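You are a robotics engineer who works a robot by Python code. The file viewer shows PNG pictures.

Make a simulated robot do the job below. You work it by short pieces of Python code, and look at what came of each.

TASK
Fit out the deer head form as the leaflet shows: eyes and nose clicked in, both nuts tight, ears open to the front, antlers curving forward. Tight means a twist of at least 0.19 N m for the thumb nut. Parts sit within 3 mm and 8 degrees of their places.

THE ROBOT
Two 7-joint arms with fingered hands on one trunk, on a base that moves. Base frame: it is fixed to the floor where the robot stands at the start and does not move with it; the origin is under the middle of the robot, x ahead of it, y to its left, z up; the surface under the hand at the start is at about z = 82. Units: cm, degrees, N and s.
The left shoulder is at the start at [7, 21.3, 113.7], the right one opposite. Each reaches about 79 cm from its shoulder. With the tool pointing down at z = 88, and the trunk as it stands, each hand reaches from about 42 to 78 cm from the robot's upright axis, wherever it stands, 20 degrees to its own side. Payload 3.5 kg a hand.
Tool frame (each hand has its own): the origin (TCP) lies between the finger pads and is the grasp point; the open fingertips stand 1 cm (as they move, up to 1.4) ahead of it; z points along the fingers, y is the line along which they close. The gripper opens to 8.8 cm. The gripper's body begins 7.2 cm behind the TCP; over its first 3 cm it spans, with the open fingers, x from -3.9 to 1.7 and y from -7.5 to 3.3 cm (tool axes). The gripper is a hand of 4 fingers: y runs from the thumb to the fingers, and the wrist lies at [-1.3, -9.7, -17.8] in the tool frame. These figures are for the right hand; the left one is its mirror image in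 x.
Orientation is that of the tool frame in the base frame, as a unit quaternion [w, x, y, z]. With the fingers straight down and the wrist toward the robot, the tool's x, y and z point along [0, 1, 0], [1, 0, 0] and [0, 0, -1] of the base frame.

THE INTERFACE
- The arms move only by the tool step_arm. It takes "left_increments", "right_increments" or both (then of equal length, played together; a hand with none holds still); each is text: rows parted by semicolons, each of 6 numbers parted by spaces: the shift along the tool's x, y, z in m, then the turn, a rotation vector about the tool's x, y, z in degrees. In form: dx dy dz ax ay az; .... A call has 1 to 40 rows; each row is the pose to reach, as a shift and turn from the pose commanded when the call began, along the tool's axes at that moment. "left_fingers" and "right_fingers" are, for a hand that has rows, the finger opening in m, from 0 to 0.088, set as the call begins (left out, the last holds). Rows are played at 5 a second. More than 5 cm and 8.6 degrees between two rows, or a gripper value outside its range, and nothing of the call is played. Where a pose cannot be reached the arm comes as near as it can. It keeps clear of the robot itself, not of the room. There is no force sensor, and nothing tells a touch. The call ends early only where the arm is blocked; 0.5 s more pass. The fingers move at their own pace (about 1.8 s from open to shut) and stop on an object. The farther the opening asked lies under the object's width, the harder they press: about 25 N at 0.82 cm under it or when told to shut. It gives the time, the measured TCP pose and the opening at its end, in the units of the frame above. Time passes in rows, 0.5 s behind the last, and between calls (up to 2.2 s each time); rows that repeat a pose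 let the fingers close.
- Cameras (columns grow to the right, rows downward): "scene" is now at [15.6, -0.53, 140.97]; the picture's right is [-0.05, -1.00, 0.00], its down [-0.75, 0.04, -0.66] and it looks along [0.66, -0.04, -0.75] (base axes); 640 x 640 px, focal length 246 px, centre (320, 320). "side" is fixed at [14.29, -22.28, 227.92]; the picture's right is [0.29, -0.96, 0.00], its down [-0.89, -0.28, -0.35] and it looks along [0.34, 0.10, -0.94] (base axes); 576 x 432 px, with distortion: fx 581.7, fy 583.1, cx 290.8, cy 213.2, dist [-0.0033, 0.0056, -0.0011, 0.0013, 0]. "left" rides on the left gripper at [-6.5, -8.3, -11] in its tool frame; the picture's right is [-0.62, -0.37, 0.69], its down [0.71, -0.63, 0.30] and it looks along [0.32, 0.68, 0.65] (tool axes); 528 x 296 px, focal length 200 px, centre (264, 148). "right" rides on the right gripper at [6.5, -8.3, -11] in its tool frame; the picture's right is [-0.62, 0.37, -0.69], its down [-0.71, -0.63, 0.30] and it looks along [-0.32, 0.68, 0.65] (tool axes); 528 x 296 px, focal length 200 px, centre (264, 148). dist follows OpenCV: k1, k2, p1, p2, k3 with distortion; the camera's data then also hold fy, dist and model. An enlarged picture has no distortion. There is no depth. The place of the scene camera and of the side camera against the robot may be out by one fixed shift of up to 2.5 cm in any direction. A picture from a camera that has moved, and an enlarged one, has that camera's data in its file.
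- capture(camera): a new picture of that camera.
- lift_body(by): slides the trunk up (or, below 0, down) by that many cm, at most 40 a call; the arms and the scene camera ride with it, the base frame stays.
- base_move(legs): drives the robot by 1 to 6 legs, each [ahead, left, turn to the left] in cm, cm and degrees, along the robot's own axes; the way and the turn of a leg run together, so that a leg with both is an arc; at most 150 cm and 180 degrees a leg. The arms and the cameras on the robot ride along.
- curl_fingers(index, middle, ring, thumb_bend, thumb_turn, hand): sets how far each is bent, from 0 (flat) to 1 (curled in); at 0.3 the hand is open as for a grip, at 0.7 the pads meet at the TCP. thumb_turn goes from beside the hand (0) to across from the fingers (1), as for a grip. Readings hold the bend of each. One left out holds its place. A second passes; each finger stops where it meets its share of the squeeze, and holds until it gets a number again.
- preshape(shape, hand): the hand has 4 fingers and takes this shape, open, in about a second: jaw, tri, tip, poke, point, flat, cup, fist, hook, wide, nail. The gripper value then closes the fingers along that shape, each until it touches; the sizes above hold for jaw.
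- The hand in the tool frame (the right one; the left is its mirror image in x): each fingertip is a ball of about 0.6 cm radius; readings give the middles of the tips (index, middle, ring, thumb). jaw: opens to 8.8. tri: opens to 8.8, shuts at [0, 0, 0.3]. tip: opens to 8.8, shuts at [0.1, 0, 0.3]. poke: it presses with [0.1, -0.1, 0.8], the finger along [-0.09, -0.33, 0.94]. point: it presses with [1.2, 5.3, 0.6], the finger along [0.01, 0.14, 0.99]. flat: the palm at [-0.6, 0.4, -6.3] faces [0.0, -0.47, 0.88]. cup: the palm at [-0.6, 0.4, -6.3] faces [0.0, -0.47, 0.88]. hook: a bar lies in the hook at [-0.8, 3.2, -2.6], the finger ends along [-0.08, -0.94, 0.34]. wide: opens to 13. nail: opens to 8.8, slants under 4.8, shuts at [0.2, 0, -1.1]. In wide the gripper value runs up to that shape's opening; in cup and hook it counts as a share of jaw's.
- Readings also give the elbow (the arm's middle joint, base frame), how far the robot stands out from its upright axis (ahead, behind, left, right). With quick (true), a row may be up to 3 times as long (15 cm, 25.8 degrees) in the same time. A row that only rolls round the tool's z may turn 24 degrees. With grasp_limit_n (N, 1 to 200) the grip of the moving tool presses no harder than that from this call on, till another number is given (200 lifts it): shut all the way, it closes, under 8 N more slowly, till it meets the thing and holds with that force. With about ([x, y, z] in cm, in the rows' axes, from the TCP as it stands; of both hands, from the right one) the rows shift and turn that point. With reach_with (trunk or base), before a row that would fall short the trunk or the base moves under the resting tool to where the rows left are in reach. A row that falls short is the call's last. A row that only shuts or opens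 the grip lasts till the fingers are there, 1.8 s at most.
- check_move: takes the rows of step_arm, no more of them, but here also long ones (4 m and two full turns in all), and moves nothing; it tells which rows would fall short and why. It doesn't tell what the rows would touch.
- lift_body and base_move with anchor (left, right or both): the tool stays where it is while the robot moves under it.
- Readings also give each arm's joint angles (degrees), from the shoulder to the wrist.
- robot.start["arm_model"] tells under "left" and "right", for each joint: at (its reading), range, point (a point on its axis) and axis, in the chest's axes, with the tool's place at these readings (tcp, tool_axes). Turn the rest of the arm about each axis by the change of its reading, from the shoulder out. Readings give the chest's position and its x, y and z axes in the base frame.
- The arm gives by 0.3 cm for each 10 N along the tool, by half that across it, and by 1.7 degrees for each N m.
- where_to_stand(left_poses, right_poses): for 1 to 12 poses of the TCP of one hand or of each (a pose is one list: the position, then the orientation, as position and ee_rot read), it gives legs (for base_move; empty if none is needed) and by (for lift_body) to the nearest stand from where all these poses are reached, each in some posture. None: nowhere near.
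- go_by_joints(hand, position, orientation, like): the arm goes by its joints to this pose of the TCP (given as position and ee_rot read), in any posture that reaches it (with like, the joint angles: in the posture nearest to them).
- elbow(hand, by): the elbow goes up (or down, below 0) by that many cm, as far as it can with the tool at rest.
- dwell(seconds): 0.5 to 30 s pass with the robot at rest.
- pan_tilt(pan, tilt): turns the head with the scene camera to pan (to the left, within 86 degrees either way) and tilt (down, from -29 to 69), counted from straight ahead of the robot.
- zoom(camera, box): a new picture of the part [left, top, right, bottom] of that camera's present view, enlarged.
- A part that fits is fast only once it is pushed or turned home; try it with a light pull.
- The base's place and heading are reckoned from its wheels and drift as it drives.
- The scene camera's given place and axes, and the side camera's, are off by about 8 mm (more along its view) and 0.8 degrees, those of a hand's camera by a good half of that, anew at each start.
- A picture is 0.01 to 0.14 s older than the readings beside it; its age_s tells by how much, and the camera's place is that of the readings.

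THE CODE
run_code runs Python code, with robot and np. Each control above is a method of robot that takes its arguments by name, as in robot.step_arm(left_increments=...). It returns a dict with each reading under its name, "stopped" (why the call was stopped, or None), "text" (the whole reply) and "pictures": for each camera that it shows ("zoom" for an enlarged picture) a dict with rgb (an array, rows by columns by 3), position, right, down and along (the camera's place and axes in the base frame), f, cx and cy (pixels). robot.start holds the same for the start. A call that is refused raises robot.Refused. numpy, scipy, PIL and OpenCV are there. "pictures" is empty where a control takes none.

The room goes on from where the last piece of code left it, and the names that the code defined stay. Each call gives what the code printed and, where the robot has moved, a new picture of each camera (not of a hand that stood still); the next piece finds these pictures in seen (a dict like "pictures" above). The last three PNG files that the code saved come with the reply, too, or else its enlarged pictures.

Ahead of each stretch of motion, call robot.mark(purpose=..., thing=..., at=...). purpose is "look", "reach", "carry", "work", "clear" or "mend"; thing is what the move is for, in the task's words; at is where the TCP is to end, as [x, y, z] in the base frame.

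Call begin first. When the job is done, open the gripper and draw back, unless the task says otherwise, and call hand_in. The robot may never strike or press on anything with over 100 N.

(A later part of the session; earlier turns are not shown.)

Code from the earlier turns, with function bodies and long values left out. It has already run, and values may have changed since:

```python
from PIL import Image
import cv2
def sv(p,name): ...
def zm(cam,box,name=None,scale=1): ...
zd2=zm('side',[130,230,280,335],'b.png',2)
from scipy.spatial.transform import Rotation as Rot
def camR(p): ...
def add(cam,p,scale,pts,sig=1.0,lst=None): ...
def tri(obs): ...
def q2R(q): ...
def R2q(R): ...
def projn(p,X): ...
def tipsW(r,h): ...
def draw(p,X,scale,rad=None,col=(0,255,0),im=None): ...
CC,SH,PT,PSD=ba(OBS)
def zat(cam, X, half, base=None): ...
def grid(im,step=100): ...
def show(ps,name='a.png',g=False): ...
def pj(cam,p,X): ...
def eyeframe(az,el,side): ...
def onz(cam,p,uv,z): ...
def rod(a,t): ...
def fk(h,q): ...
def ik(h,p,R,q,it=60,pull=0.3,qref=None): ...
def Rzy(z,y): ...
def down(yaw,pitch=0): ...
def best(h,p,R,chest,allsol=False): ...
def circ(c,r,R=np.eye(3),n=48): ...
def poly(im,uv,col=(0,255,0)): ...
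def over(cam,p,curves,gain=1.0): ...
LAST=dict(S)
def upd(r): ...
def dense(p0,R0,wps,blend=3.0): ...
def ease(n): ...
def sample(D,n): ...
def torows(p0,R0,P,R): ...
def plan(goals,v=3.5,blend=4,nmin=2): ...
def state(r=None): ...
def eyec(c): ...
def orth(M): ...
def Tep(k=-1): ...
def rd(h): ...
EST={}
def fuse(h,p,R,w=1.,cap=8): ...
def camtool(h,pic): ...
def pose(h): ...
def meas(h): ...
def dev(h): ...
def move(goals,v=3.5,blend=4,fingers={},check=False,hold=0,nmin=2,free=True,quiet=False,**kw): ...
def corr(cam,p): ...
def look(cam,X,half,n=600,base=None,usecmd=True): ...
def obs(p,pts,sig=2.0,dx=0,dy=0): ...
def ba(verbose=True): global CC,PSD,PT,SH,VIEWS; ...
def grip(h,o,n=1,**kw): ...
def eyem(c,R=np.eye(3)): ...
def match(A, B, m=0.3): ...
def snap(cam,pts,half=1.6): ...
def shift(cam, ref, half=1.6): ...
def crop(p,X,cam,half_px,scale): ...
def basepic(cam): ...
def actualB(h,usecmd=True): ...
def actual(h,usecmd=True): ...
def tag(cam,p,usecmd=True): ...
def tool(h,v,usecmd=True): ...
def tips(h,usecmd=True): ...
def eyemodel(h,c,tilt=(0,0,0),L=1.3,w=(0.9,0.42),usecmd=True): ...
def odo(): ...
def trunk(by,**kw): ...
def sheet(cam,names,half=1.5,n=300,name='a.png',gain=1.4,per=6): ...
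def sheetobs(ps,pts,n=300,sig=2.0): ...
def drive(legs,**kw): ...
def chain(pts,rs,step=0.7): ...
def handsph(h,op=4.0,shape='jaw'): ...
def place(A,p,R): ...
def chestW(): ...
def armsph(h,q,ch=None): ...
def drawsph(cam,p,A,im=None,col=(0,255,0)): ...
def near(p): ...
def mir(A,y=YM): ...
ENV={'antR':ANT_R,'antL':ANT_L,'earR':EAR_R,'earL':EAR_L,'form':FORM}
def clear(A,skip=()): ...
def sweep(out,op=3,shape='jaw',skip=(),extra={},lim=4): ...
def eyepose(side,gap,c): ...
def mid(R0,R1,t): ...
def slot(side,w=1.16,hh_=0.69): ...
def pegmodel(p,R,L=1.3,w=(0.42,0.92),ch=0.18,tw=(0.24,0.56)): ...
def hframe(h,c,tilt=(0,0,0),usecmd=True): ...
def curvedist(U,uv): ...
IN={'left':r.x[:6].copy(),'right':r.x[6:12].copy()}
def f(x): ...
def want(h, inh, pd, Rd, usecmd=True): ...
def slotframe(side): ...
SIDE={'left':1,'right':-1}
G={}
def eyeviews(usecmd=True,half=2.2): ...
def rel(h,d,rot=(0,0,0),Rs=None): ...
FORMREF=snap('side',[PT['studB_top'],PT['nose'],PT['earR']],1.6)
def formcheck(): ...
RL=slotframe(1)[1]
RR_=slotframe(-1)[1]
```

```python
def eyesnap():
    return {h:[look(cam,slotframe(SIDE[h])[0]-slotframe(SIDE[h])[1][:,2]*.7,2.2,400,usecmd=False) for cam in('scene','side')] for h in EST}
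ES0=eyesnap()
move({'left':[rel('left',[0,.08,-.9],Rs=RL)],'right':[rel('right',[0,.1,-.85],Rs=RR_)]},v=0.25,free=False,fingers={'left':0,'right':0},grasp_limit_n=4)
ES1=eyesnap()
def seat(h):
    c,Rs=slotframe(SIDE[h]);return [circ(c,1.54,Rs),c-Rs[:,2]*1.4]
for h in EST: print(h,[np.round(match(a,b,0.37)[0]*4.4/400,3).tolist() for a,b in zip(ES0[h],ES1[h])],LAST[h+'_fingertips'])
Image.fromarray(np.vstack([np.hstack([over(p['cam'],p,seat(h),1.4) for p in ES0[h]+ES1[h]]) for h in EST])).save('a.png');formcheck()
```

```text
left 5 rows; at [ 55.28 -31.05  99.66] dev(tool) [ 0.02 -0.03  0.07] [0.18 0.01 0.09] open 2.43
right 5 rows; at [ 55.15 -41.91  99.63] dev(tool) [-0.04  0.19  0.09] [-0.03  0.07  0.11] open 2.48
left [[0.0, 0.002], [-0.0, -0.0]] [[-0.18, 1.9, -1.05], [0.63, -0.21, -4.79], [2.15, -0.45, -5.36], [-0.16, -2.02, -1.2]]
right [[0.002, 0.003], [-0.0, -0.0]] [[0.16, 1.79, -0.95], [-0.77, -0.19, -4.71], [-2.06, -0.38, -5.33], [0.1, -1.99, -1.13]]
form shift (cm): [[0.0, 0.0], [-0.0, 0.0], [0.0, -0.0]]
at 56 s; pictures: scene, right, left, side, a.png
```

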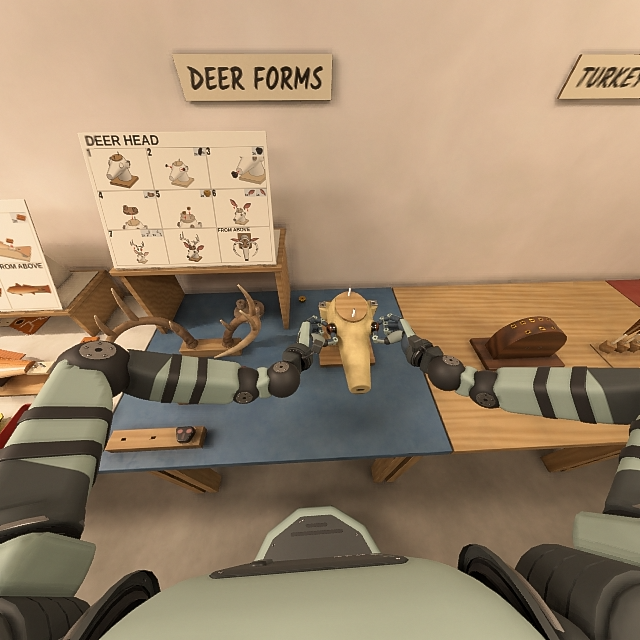

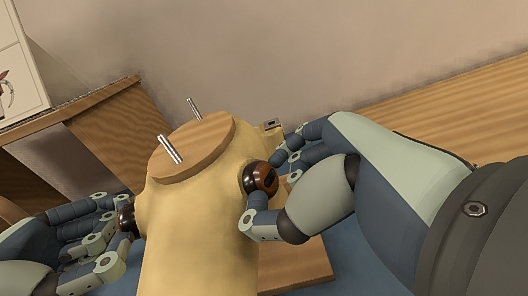

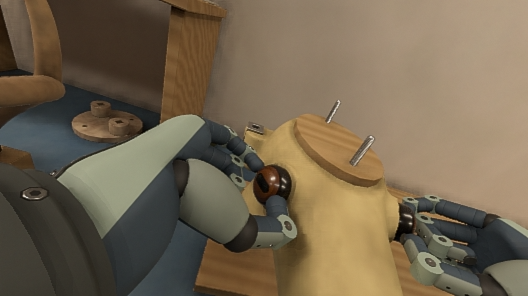

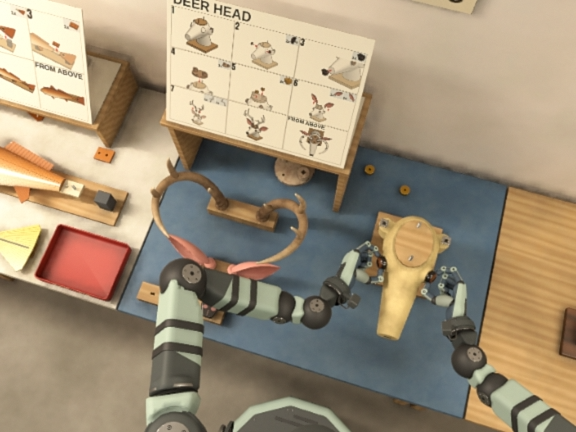

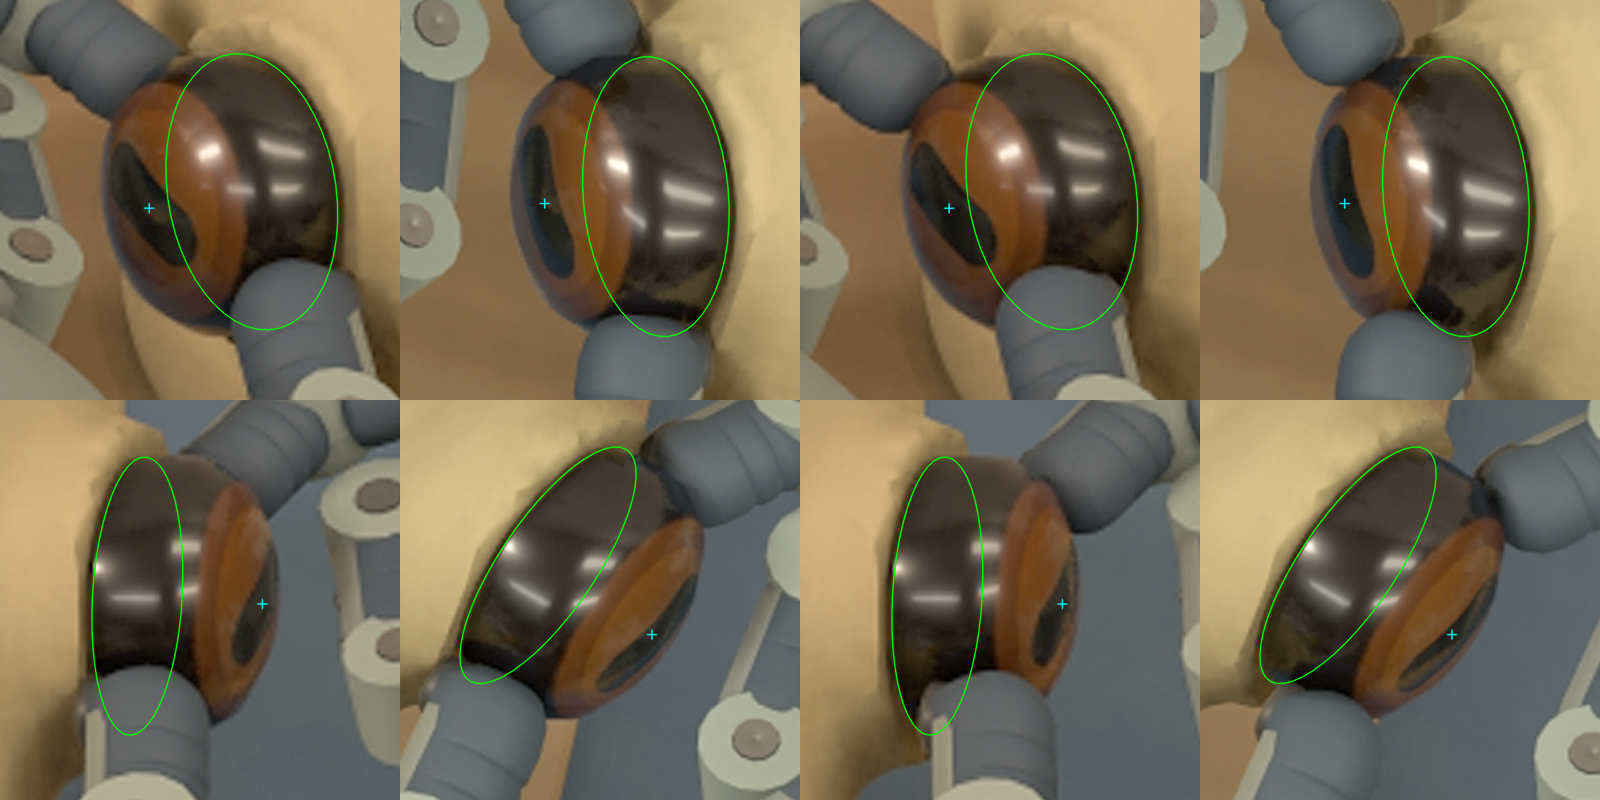

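```python
def onz(cam,p,uv,z):
    q=corr(cam,p);d=camR(q)@np.array([(uv[0]-q['cx'])/q['f'],(uv[1]-q['cy'])/q['f'],1]);return q['position']+d*(z-q['position'][2])/d[2]
def ortho(cam,p,c,z,half,n=600):
    # the picture laid onto the level z, seen from above (up = +x, left = +y)
    g=np.linspace(half,-half,n);X=np.stack(np.meshgrid(c[0]+g,c[1]+g,indexing='ij')+(np.full((n,n),z),),-1).reshape(-1,3)
    uv=pj(cam,p,X).reshape(n,n,2).astype(np.float32)-0.5;im=cv2.remap(p['rgb'],uv[...,0],uv[...,1],cv2.INTER_CUBIC)
    im=np.clip(255*(im/255.)**(1/1.6),0,255).astype(np.uint8)
    for k in np.arange(-int(half),int(half)+1):
        for j in np.arange(-int(half),int(half)+1):
            u,v=int(n/2+k*n/2/half),int(n/2+j*n/2/half);cv2.line(im,(u-3,v),(u+3,v),(0,255,255),1);cv2.line(im,(u,v-3),(u,v+3),(0,255,255),1)
    return im
NC=np.array([35.59,5.5,84.41]);print(PT['nosL'],PT['nosR'])
a=look('scene',NC+[0,0,1],4)
show([ortho('scene',a,NC,86.3,3),ortho('side',zd2,NC,86.3,3),ortho('scene',a,NC,84.41,3)])
for ch in([0,-25,120.7],[0,-25,127],[0,-25,110],[-10,-25,120.7],[-10,-25,110],[-12,-30,110]):
    ch=np.array(ch);print(ch)
    for yaw in(-110,-90,-70,-45,0):
        Rk=down(yaw);Rin=Rot.from_euler('y',-90,degrees=True).as_matrix()@Rk
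        print('  ',yaw,best('left',[35.6,5.5,85.7],Rk,ch),best('left',[38.8,-36.6,95.8],Rin,ch))
```

```text
[36.12  6.57 86.35] [36.12  4.48 86.35]
[  0.  -25.  120.7]
   -110 (42, array([ 119.,   30.,  -15.,  101.,  -28.,  -42., -130.]), array([ 30.,  12., 130.])) (27, array([ 17.,   7.,  94., 117., -57.,  38.,  67.]), array([15., -3., 92.]))
   -90 (37, array([ 126.,   57.,    5.,  107.,    8.,  -33., -134.]), array([ 22.,  21., 128.])) (31, array([ 17.,  12.,  92., 113., -53.,  21.,  91.]), array([16., -1., 93.]))
   -70 (32, array([ 120.,   31.,  -27.,  112.,  -45.,  -14., -103.]), array([ 29.,  13., 131.])) (34, array([ 10.,  11.,  98., 108., -47.,   2., 108.]), array([12., -1., 92.]))
   -45 (23, array([122.,  34., -28., 121., -44.,   5., -91.]), array([ 28.,  14., 131.])) None
   0 (10, array([116.,  21., -27., 134., -46.,  45., -52.]), array([ 32.,   8., 131.])) None
[  0 -25 127]
   -110 (46, array([ 104.,   28.,  -14.,   91.,  -37.,  -37., -126.]), array([ 32.,  11., 131.])) (31, array([ 17.,  10.,  90., 106., -53.,  29.,  80.]), array([15., -1., 99.]))
   -90 (46, array([ 109.,   43.,   -3.,   98.,  -21.,  -29., -124.]), array([ 28.,  17., 131.])) (35, array([ 13.,  12.,  93., 102., -49.,  11.,  99.]), array([13., -0., 98.]))
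   -70 (39, array([ 111.,   58.,    5.,  105.,   -9.,  -17., -119.]), array([ 23.,  21., 130.])) (33, array([  6.,  10., 101.,  94., -45.,  -9., 115.]), array([10., -2., 98.]))
   -45 (32, array([108.,  39., -17., 112., -43.,   8., -93.]), array([ 29.,  15., 131.])) None
   0 (20, array([102.,  21., -21., 124., -47.,  50., -49.]), array([ 34.,   8., 130.])) None
[  0 -25 110]
   -110 (33, array([ 133.,   17.,  -33.,  107.,  -51.,  -47., -116.]), array([ 29.,   6., 127.])) (15, array([  71.,    4.,   93.,  129.,   56.,   92., -153.]), array([ 35.,  -5., 101.]))
   -90 (31, array([ 136.,   20.,  -36.,  113.,  -51.,  -37., -106.]), array([ 27.,   8., 128.])) (16, array([ 18.,   3.,  98., 128., -58.,  38.,  71.]), array([16., -5., 82.]))
   -70 (24, array([ 119.,   89.,   60.,  120.,   59.,  -22., -123.]), array([ 10.,  26., 110.])) (20, array([ 16.,   7.,  97., 124., -53.,  20.,  95.]), array([16., -3., 82.]))
   -45 (13, array([ 114.,   97.,   67.,  131.,   56.,   -5., -100.]), array([  6.,  26., 109.])) (28, array([ 13.,   5.,  97., 116., -55.,  -1., 118.]), array([14., -4., 81.]))
   0 None None
[-10.  -25.  120.7]
   -110 (54, array([ 107.,   31.,    0.,   74.,  -27.,  -57., -118.]), array([ 22.,  12., 126.])) (36, array([ 45.,  13.,  86., 104., -42.,  46., 107.]), array([ 17.,  -0., 100.]))
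   -90 (58, array([ 112.,   40.,    6.,   83.,  -16.,  -44., -113.]), array([ 19.,  15., 127.])) (36, array([ 34.,  13.,  94., 101., -43.,  26., 114.]), array([13.,  0., 96.]))
   -70 (51, array([ 114.,   53.,   19.,   93.,    3.,  -29., -111.]), array([ 15.,  19., 126.])) (33, array([ 29.,  10.,  95.,  94., -49.,   9., 129.]), array([11., -1., 95.]))
   -45 (42, array([119.,  32., -14., 102., -34.,  -4., -75.]), array([ 20.,  12., 130.])) None
   0 (27, array([110.,  63.,  34., 117.,  23.,  33., -54.]), array([ 11.,  22., 124.])) None
[-10 -25 110]
   -110 (43, array([ 127.,   33.,   -1.,   84.,  -17.,  -64., -119.]), array([ 18.,  12., 123.])) (28, array([ 54.,  13.,  95., 116., -31.,  63., 112.]), array([21., -0., 93.]))
   -90 (40, array([129.,  28., -17.,  89., -44., -47., -92.]), array([ 18.,  11., 124.])) (30, array([ 49.,  13.,  92., 114., -46.,  46., 115.]), array([19.,  0., 91.]))
   -70 (40, array([ 130.,   63.,   32.,  100.,   32.,  -33., -116.]), array([  9.,  22., 117.])) (33, array([ 34.,  10., 101., 111., -45.,  25., 120.]), array([14., -1., 86.]))
   -45 (34, array([122.,  75.,  49., 110.,  42., -11., -97.]), array([  6.,  24., 114.])) (2, array([102., -18.,  45., 103.,  43., 113., -48.]), array([ 24., -15., 114.]))
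   0 (19, array([125.,  70.,  47., 125.,  51.,  24., -44.]), array([  8.,  23., 115.])) None
[-12 -30 110]
   -110 (42, array([ 120.,   36.,   -2.,   69.,  -28.,  -73., -114.]), array([ 17.,   9., 120.])) (23, array([ 55.,  24., 100., 121., -15.,  59., 126.]), array([18.,  1., 94.]))
   -90 (42, array([ 128.,   44.,    5.,   80.,   -4.,  -61., -116.]), array([ 13.,  12., 121.])) (26, array([ 67.,  24.,  75., 118., -48.,  47., 134.]), array([20.,  1., 99.]))
   -70 (41, array([ 129.,   60.,   26.,   88.,   29.,  -43., -120.]), array([  9.,  16., 118.])) (29, array([ 37.,  21., 103., 115., -41.,  25., 128.]), array([12., -1., 88.]))
   -45 (44, array([ 126.,   73.,   42.,   99.,   39.,  -20., -104.]), array([  4.,  19., 114.])) (0, array([106., -14.,  38., 107.,  42., 115., -42.]), array([ 22., -18., 116.]))
   0 (29, array([122.,  76.,  51., 115.,  50.,  18., -57.]), array([  4.,  19., 113.])) None
at 56 s; pictures: a.png
```

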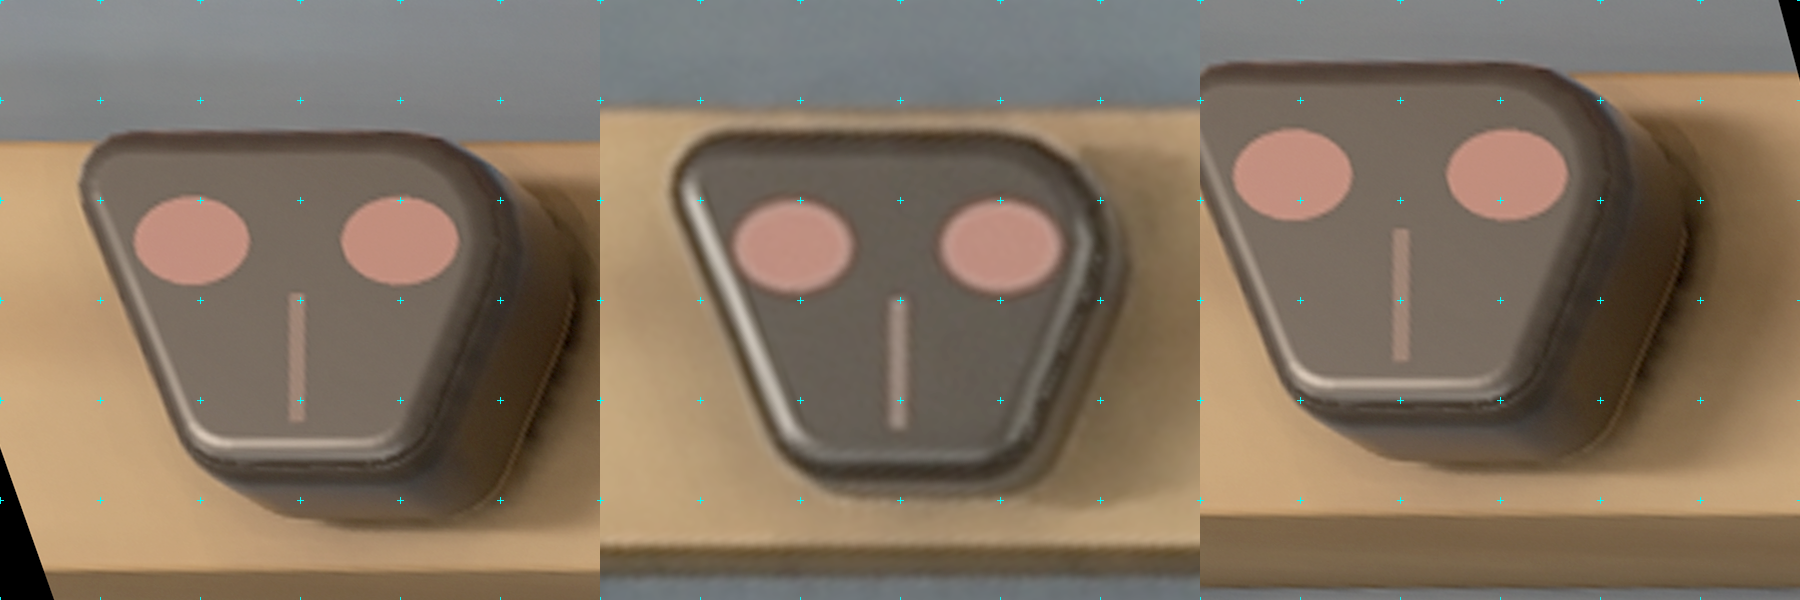

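```python
ENV['nose']=np.array([[35.9,5.5,85,2.2]])
NC=np.array([35.60,5.53,84.41]);RN=down(-112);NG=NC+[0.51,0.24,1.42]
Rl=pose('left')[1];Rr=pose('right')[1]
G={'left':[rel('left',[0,0,-5],Rs=RL),([41,-17,106],mid(Rl,RN,.35)),([36,-3,101],mid(Rl,RN,.85)),(NG+[0,0,9],RN),(NG+[0,0,5],RN)],'right':[rel('right',[0,0,-6],Rs=RR_),([40,-54,105],Rr)]}
o=move(G,check=True,v=3.2);sweep(o,5,'nail',skip=('form','ftop'))
```

```text
27 rows every row is in reach
left fingertips at the last pose, as now bent (base frame): [[34.9, 4.4, 91.9], [36.5, 5.9, 95.7], [37.9, 5.5, 96.3], [36.4, 7.9, 92.0]]
right fingertips at the last pose, as now bent (base frame): [[41.0, -55.4, 105.6], [37.5, -57.9, 105.9], [36.9, -58.7, 104.9], [37.6, -53.8, 105.4]]
left joint margin 10 last q [ 131.   51.   10.  105.   23.  -48. -152.] err 0.0 {'antL': (3.6, 26)}
right joint margin 6 last q [103. 120.  57. 138.   6.   1. -34.] err 0.0 {}
arm-arm 8.0
at 56 s; pictures: scene, side
```

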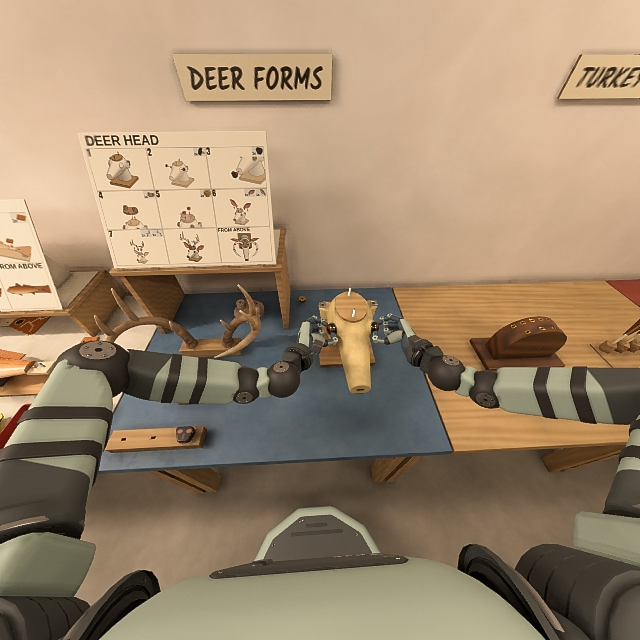

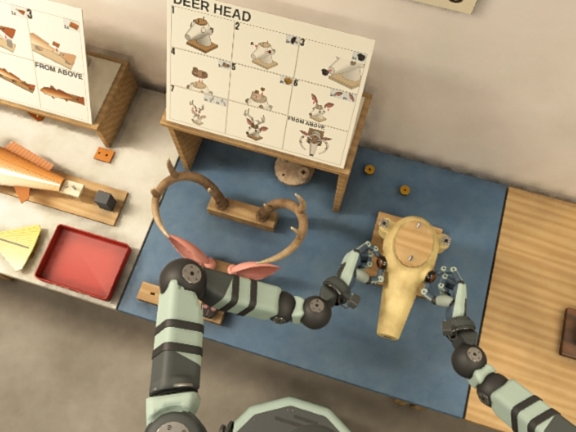

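```python
RN=down(-107);NG=NC+[0.6,0.2,1.45]
G={'left':[rel('left',[0,0,-5],Rs=RL),([41,-17,106],mid(Rl,RN,.35)),([36,-3,101],mid(Rl,RN,.85)),(NG+[0,0,9],RN),(NG+[0,0,5],RN)],'right':[rel('right',[0,0,-6],Rs=RR_),([45,-53,105],Rr)]}
robot.mark(purpose='clear',thing='eyes',at=[45,-53,105])
move({'left':[rel('left',[0,0,-.15],Rs=RL)],'right':[rel('right',[0,0,-.15],Rs=RR_)]},nmin=1,fingers={'left':4.2,'right':4.2},free=False)
robot.mark(purpose='reach',thing='nose',at=[float(x) for x in NG])
move(G,v=3.2)
upd(robot.preshape(shape='tri',hand='left'))
state()
def rpoly(pts,r,n=6):
    pts=np.array(pts,float);out=[]
    for i,p in enumerate(pts):
        d0=p-pts[i-1];d1=pts[(i+1)%len(pts)]-p;a0=np.arctan2(d0[1],d0[0])-np.pi/2;a1=np.arctan2(d1[1],d1[0])-np.pi/2
        a1=a0+(a1-a0)%(2*np.pi)
        out+=[p+r*np.array([np.cos(a),np.sin(a)]) for a in np.linspace(a0,a1,n)]
    return np.array(out+out[:1])
NO=rpoly([[1.05,-1.57],[1.05,1.57],[-1.0,.72],[-1.0,-.72]],.7)
def nosem(p,R):
    # R: x = the nose's up, z = out of its face
    return [p+np.c_[NO,np.full(len(NO),z)]@R.T for z in(0,1.6)]+[p+R@[.53,1.045,1.93],p+R@[.53,-1.045,1.93]]
a=look('left',NC+[0,0,1.5],5);b=look('scene',NC+[0,0,1.5],5);c=look('side',NC+[0,0,1.5],5)
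cur=nosem(NC,np.eye(3))
show([over(p['cam'],p,cur,1.5) for p in(a,b,c)])
```

```text
left 1 rows; at [ 55.22 -30.92  99.71] dev(tool) [ 0.04 -0.01  0.12] [-0.01 -0.05  0.1 ] open 4.3
right 1 rows; at [ 55.09 -42.04  99.68] dev(tool) [-0.06  0.06  0.06] [-0.11  0.02  0.05] open 4.05
left 27 rows; at [36.2   5.73 90.86] dev(tool) [ 0.07  0.1  -0.16] [-0.03 -0.23 -0.37] open 4.3
right 27 rows; at [ 45. -53. 105.] dev(tool) [ 0.03  0.05 -0.09] [-0.14 -0.04  0.1 ] open 4.1
left [36.21  5.7  90.9 ] z [-0.001, 0.0, -1.0] y [-0.291, -0.957, 0.0] open 7.97 q [132.1, 56.7, 13.4, 106.3, 28.8, -44.4, -149.6] elb [20.76, 20.65, 129.91]
right [ 45.   -53.02 105.02] z [0.437, 0.831, -0.345] y [0.888, -0.459, 0.019] open 4.1 q [117.6, 109.2, 45.4, 131.8, 6.1, 6.2, -31.1] elb [1.25, -75.11, 115.2]
t 65.0 stopped None base [-0.3, -24.79, 0.6] chest [0.23, -25.02, 120.69]
at 65 s; pictures: scene, right, left, side, a.png
```

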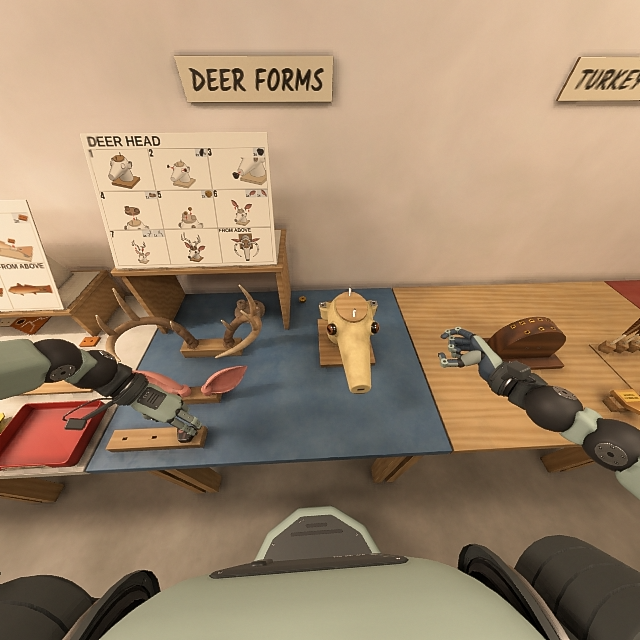

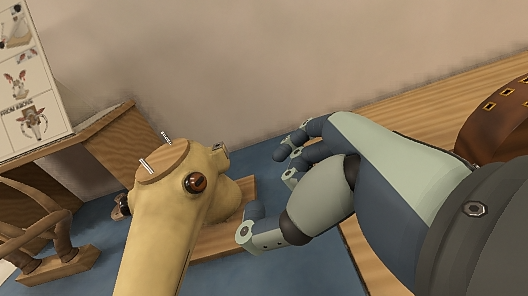

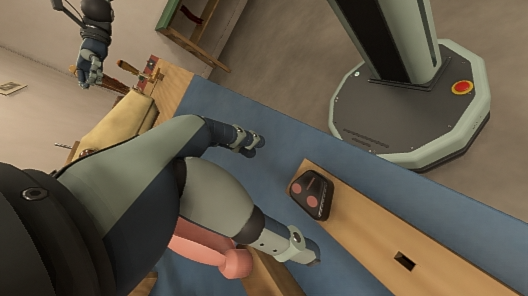

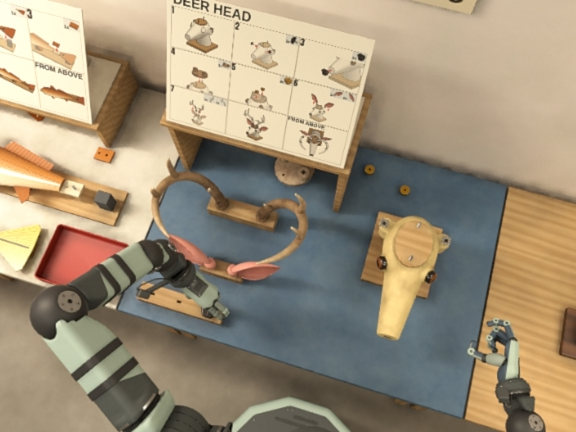

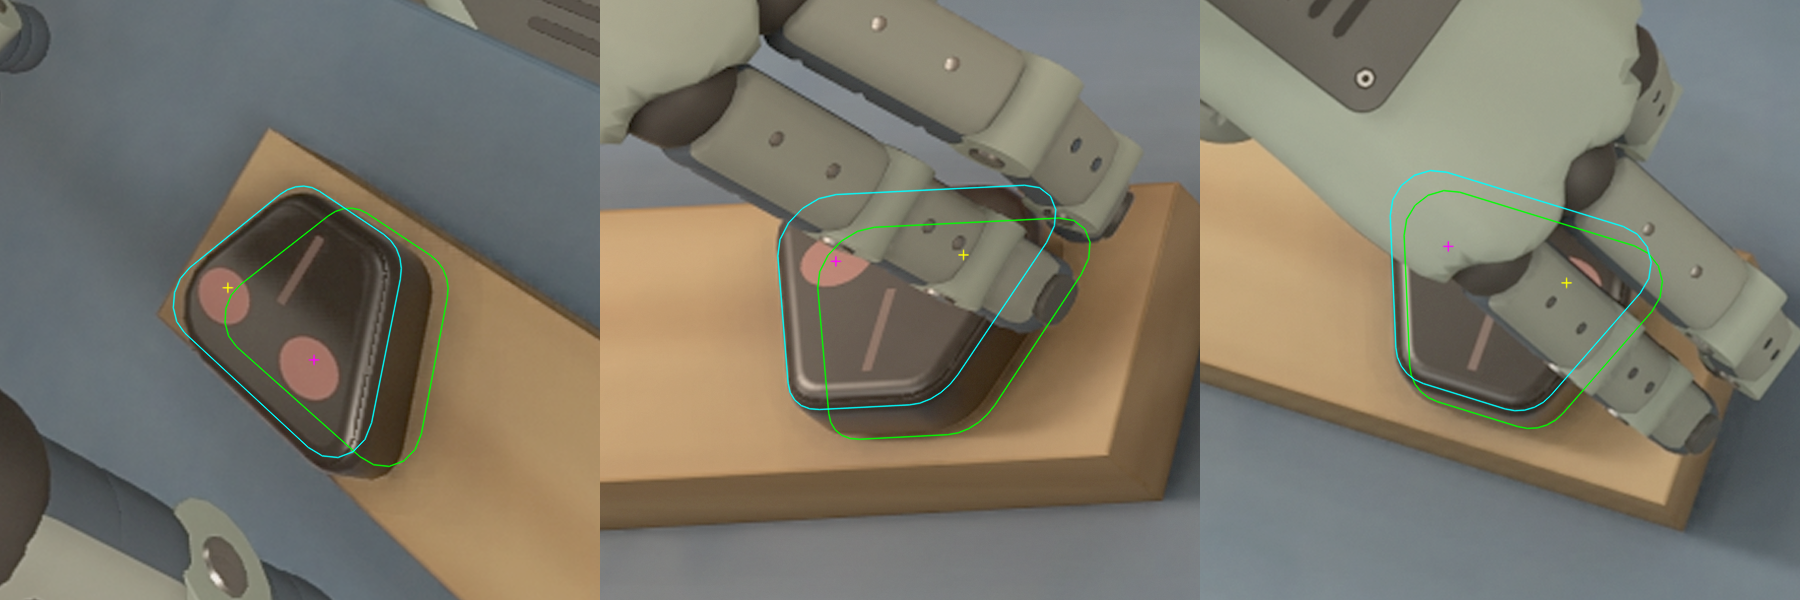

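```python
NG=NC+[0.72,0.22,1.25]
move({'left':[(NG+[0,0,2.5],RN),(NG,RN)]},v=1.2,fingers={'left':5.4})
print(LAST['left_fingertips'])
grip('left',0,n=4,grasp_limit_n=20)
a=look('left',NC+[0,0,1],4,usecmd=False);b=look('scene',NC+[0,0,1],4);c=look('side',NC+[0,0,1],4)
cur=nosem(NC,np.eye(3))+list(tips('left'))
show([over(p['cam'],p,cur,1.5) for p in(a,b,c)])
```

```text
left 6 rows; at [36.32  5.75 85.66] dev(tool) [0.04 0.03 0.1 ] [-0.03 -0.23  0.32] open 5.38
[[-0.67, 3.34, 0.33], [0.75, 3.38, 0.33], [2.13, -0.63, -4.66], [-0.01, -3.39, 0.24]]
left open 3.52 tips [[-0.67, 2.52, 0.34], [0.83, 2.57, 0.25], [2.08, -0.61, -5.24], [-0.02, -2.55, 0.27]] dev [-0.02  0.01  0.08] [-0.03 -0.18  0.15] None
at 68 s; pictures: scene, left, side, a.png
```

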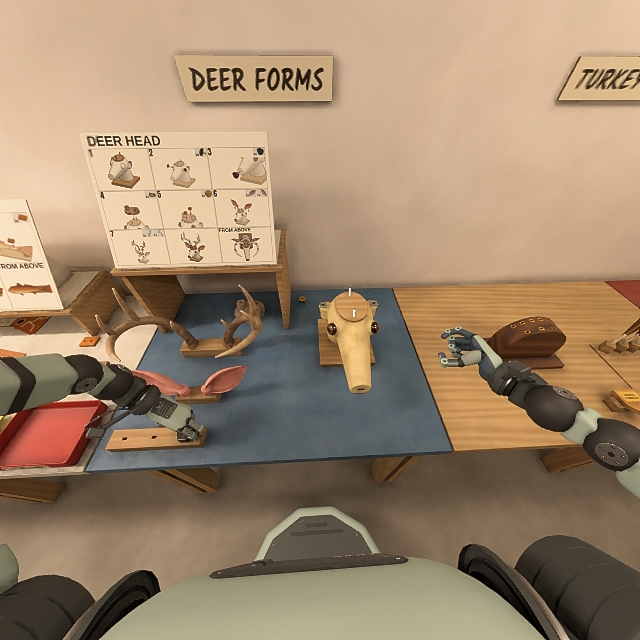

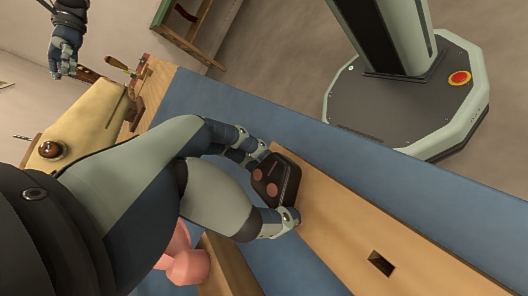

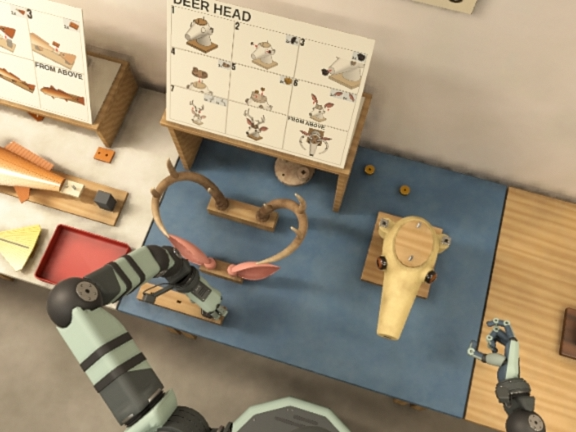

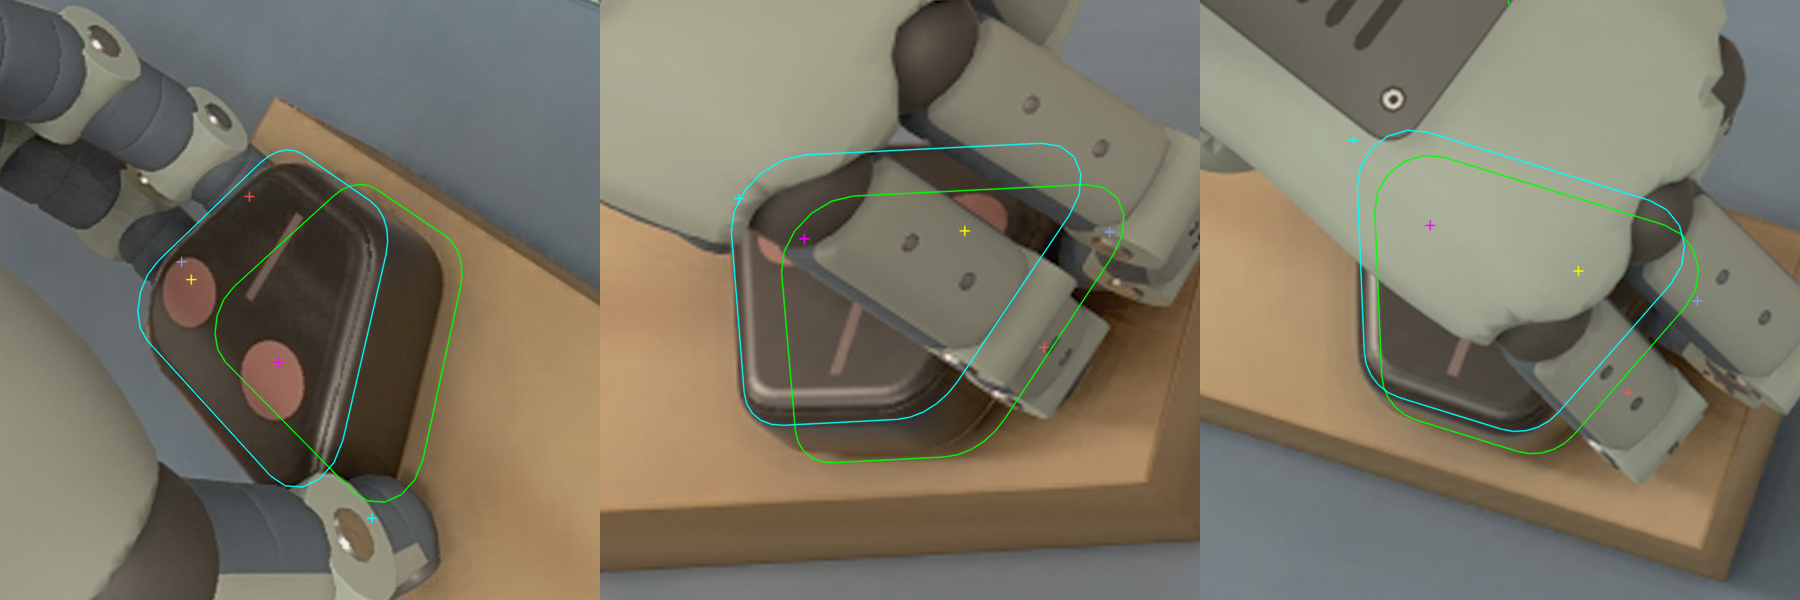

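```python
robot.mark(purpose='carry',thing='nose',at=[38.8,-36.4,96.4])
N0=look('left',tool('left',[0,0,-.3]),3.2,500)
move({'left':[(NG+[0,0,3.2],RN)]},v=0.8)
N1=look('left',tool('left',[0,0,-.3]),3.2,500);print(match(N0,N1,0.33),LAST['left_fingertips'])
show([over('left',p,[],1.6) for p in(N0,N1)])
ENV.pop('nose',None)
Ry=Rot.from_euler('y',-90,degrees=True).as_matrix()   # nose frame on the form: x up, z toward the robot
RI=Ry@RN;off=RN.T@(NC+[.08,.08,0]-NG)
def nosepose(gap): return PT['nose']+[-gap,0,0]-RI@off,RI
print(nosepose(4))
G={'left':[(NG+[-1,-1,9],RN),([34,-14,100],mid(RN,RI,.5)),([34,-31,97.5],mid(RN,RI,.95)),nosepose(4.5)]}
o=move(G,check=True);sweep(o,3.6)
```

```text
left 6 rows; at [36.32  5.75 88.86] dev(tool) [ 0.05  0.07 -0.07] [-0.03 -0.23  0.21] open 3.52
(array([ 0.66, -0.02]), 0.9964439868927002) [[-0.67, 2.52, 0.34], [0.83, 2.57, 0.25], [2.07, -0.41, -5.49], [-0.02, -2.55, 0.27]]
(array([ 34.84, -36.5 ,  96.41]), array([[ 0.  , -0.  ,  1.  ],
       [-0.29, -0.96,  0.  ],
       [ 0.96, -0.29, -0.  ]]))
16 rows left hand would fall short: row 7, 8, 9, 10, 11, 12, 13, 14, 15, 16 (row 7: joint 4 at its end (1 is at the shoulder); short by 2.8 cm and 6.0 degrees; another posture of the arm reaches the last pose; with reach_with the robot looks for a place from which the rows are in reach)
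left fingertips at the last pose, as now bent (base frame): [[34.3, -38.4, 95.0], [34.3, -38.9, 96.5], [28.5, -36.5, 98.5], [34.3, -33.8, 97.2]]
left joint margin 0 last q [  87.  -15.   53.  124.   28.  103. -134.] err 0.0 {'antL': (3.8, 0)}
arm-arm 15.0
at 70 s; pictures: scene, left, side, a.png
```

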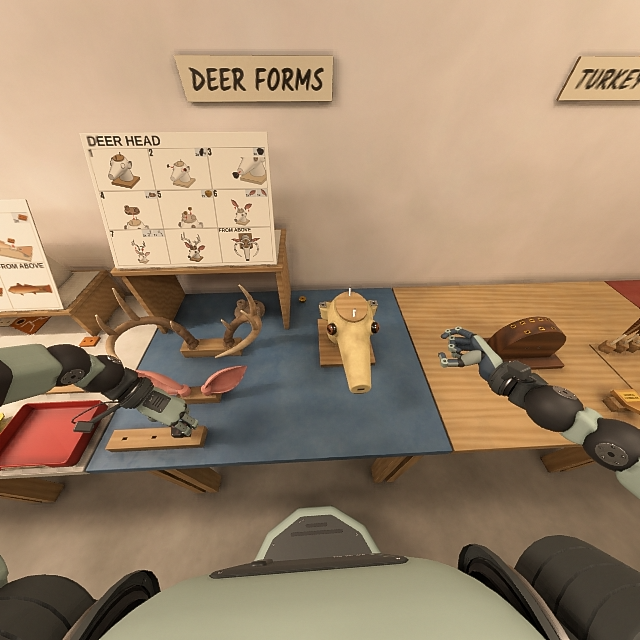

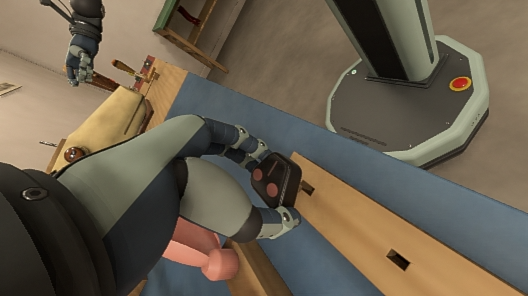

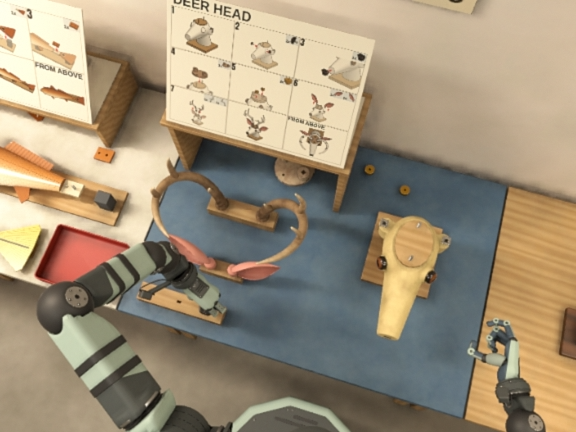

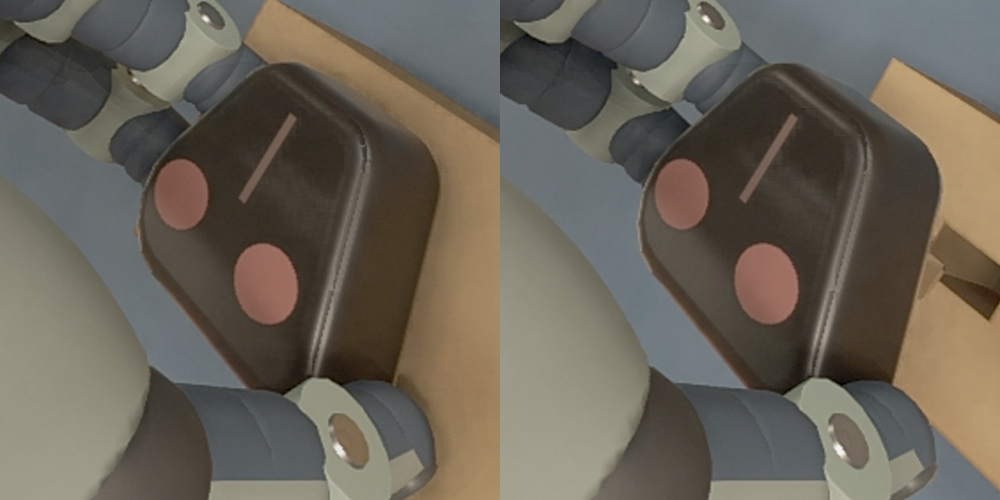

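```python
G={'left':[(NG+[-0.5,-3,6.5],RN),([37,-20,93],mid(RN,RI,.22)),([35,-30,95],mid(RN,RI,.72)),nosepose(4.0)]}
o=move(G,check=True,v=3);sweep(o,3.6)
G2={'left':G['left']+[nosepose(-0.6)]}
o=move(G2,check=True,v=3);sweep(o,3.6)
```

```text
23 rows every row is in reach
left fingertips at the last pose, as now bent (base frame): [[34.8, -38.4, 95.0], [34.8, -38.9, 96.5], [29.0, -36.5, 98.5], [34.8, -33.8, 97.2]]
left joint margin 3 last q [  73.   -9.   66.  121.   62.  106. -120.] err 0.0 {'antL': (3.7, 0), 'form': (3.5, 18)}
arm-arm 14.8
25 rows every row is in reach
left fingertips at the last pose, as now bent (base frame): [[39.4, -38.4, 95.0], [39.4, -38.9, 96.5], [33.6, -36.5, 98.5], [39.4, -33.8, 97.2]]
left joint margin 3 last q [  87.  -13.   59.  117.   61.   96. -107.] err 0.0 {'antL': (3.7, 0), 'form': (-0.1, 24)}
arm-arm 12.8
at 70 s; pictures: scene, side
```

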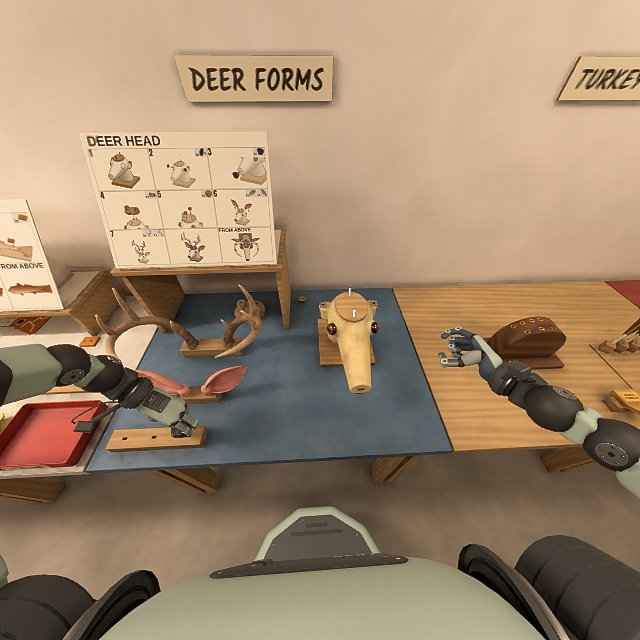

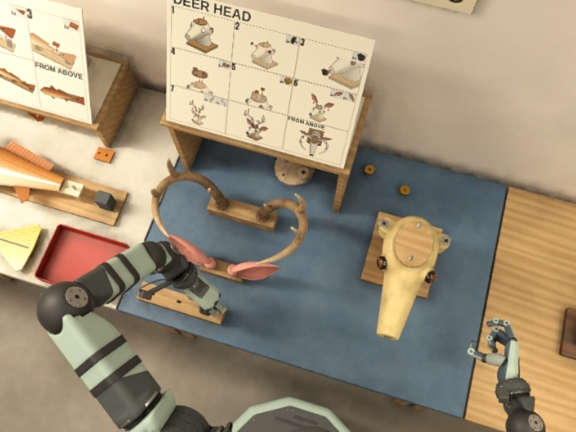

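```python
move(G,v=3)
state()
INN=np.r_[off,np.degrees(Rot.from_matrix(RN.T).as_rotvec())]
def box(p,R,w,z): return p+np.array([[-w[0]/2,-w[1]/2,z],[w[0]/2,-w[1]/2,z],[w[0]/2,w[1]/2,z],[-w[0]/2,w[1]/2,z],[-w[0]/2,-w[1]/2,z]])@R.T
def noseviews(usecmd=True,half=3.6):
    p,R=hframe('left',INN[:3],INN[3:],usecmd);X=(p+PT['nose'])/2
    V=[look(cam,X,half,600,usecmd=usecmd) for cam in('left','scene','side')]
    m=nosem(p,R)+[box(PT['nose'],Ry,(.84,1.67),0),box(p,R,(.5,1.25),-1.6)]
    print('nose in slot frame',Ry.T@(p-PT['nose']),np.degrees(Rot.from_matrix(Ry.T@R).as_rotvec()))
    Image.fromarray(np.vstack([np.hstack([over(q['cam'],q,mm,1.5) for q in V]) for mm in(m,[])])).save('a.png');return V
V=noseviews()
```

```text
left 23 rows; at [ 34.84 -36.5   96.41] dev(tool) [ 0.12 -0.07 -0.08] [-0.14  0.11 -0.01] open 3.48
left [ 34.83 -36.49  96.43] z [1.0, -0.0, 0.0] y [-0.0, -0.956, -0.292] open 3.48 q [71.4, -7.5, 67.4, 122.2, 64.2, 107.0, -120.9] elb [33.87, -9.87, 110.38]
right [ 45.   -53.02 105.02] z [0.437, 0.831, -0.345] y [0.888, -0.459, 0.019] open 4.1 q [115.9, 108.6, 46.7, 132.0, 5.4, 6.4, -30.8] elb [1.43, -75.04, 115.53]
t 77.5 stopped None base [-0.3, -24.79, 0.6] chest [0.12, -25.24, 120.61]
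nose in slot frame [0.05 0.03 4.04] [-0.2   0.01 -0.05]
at 78 s; pictures: scene, left, side, a.png
```

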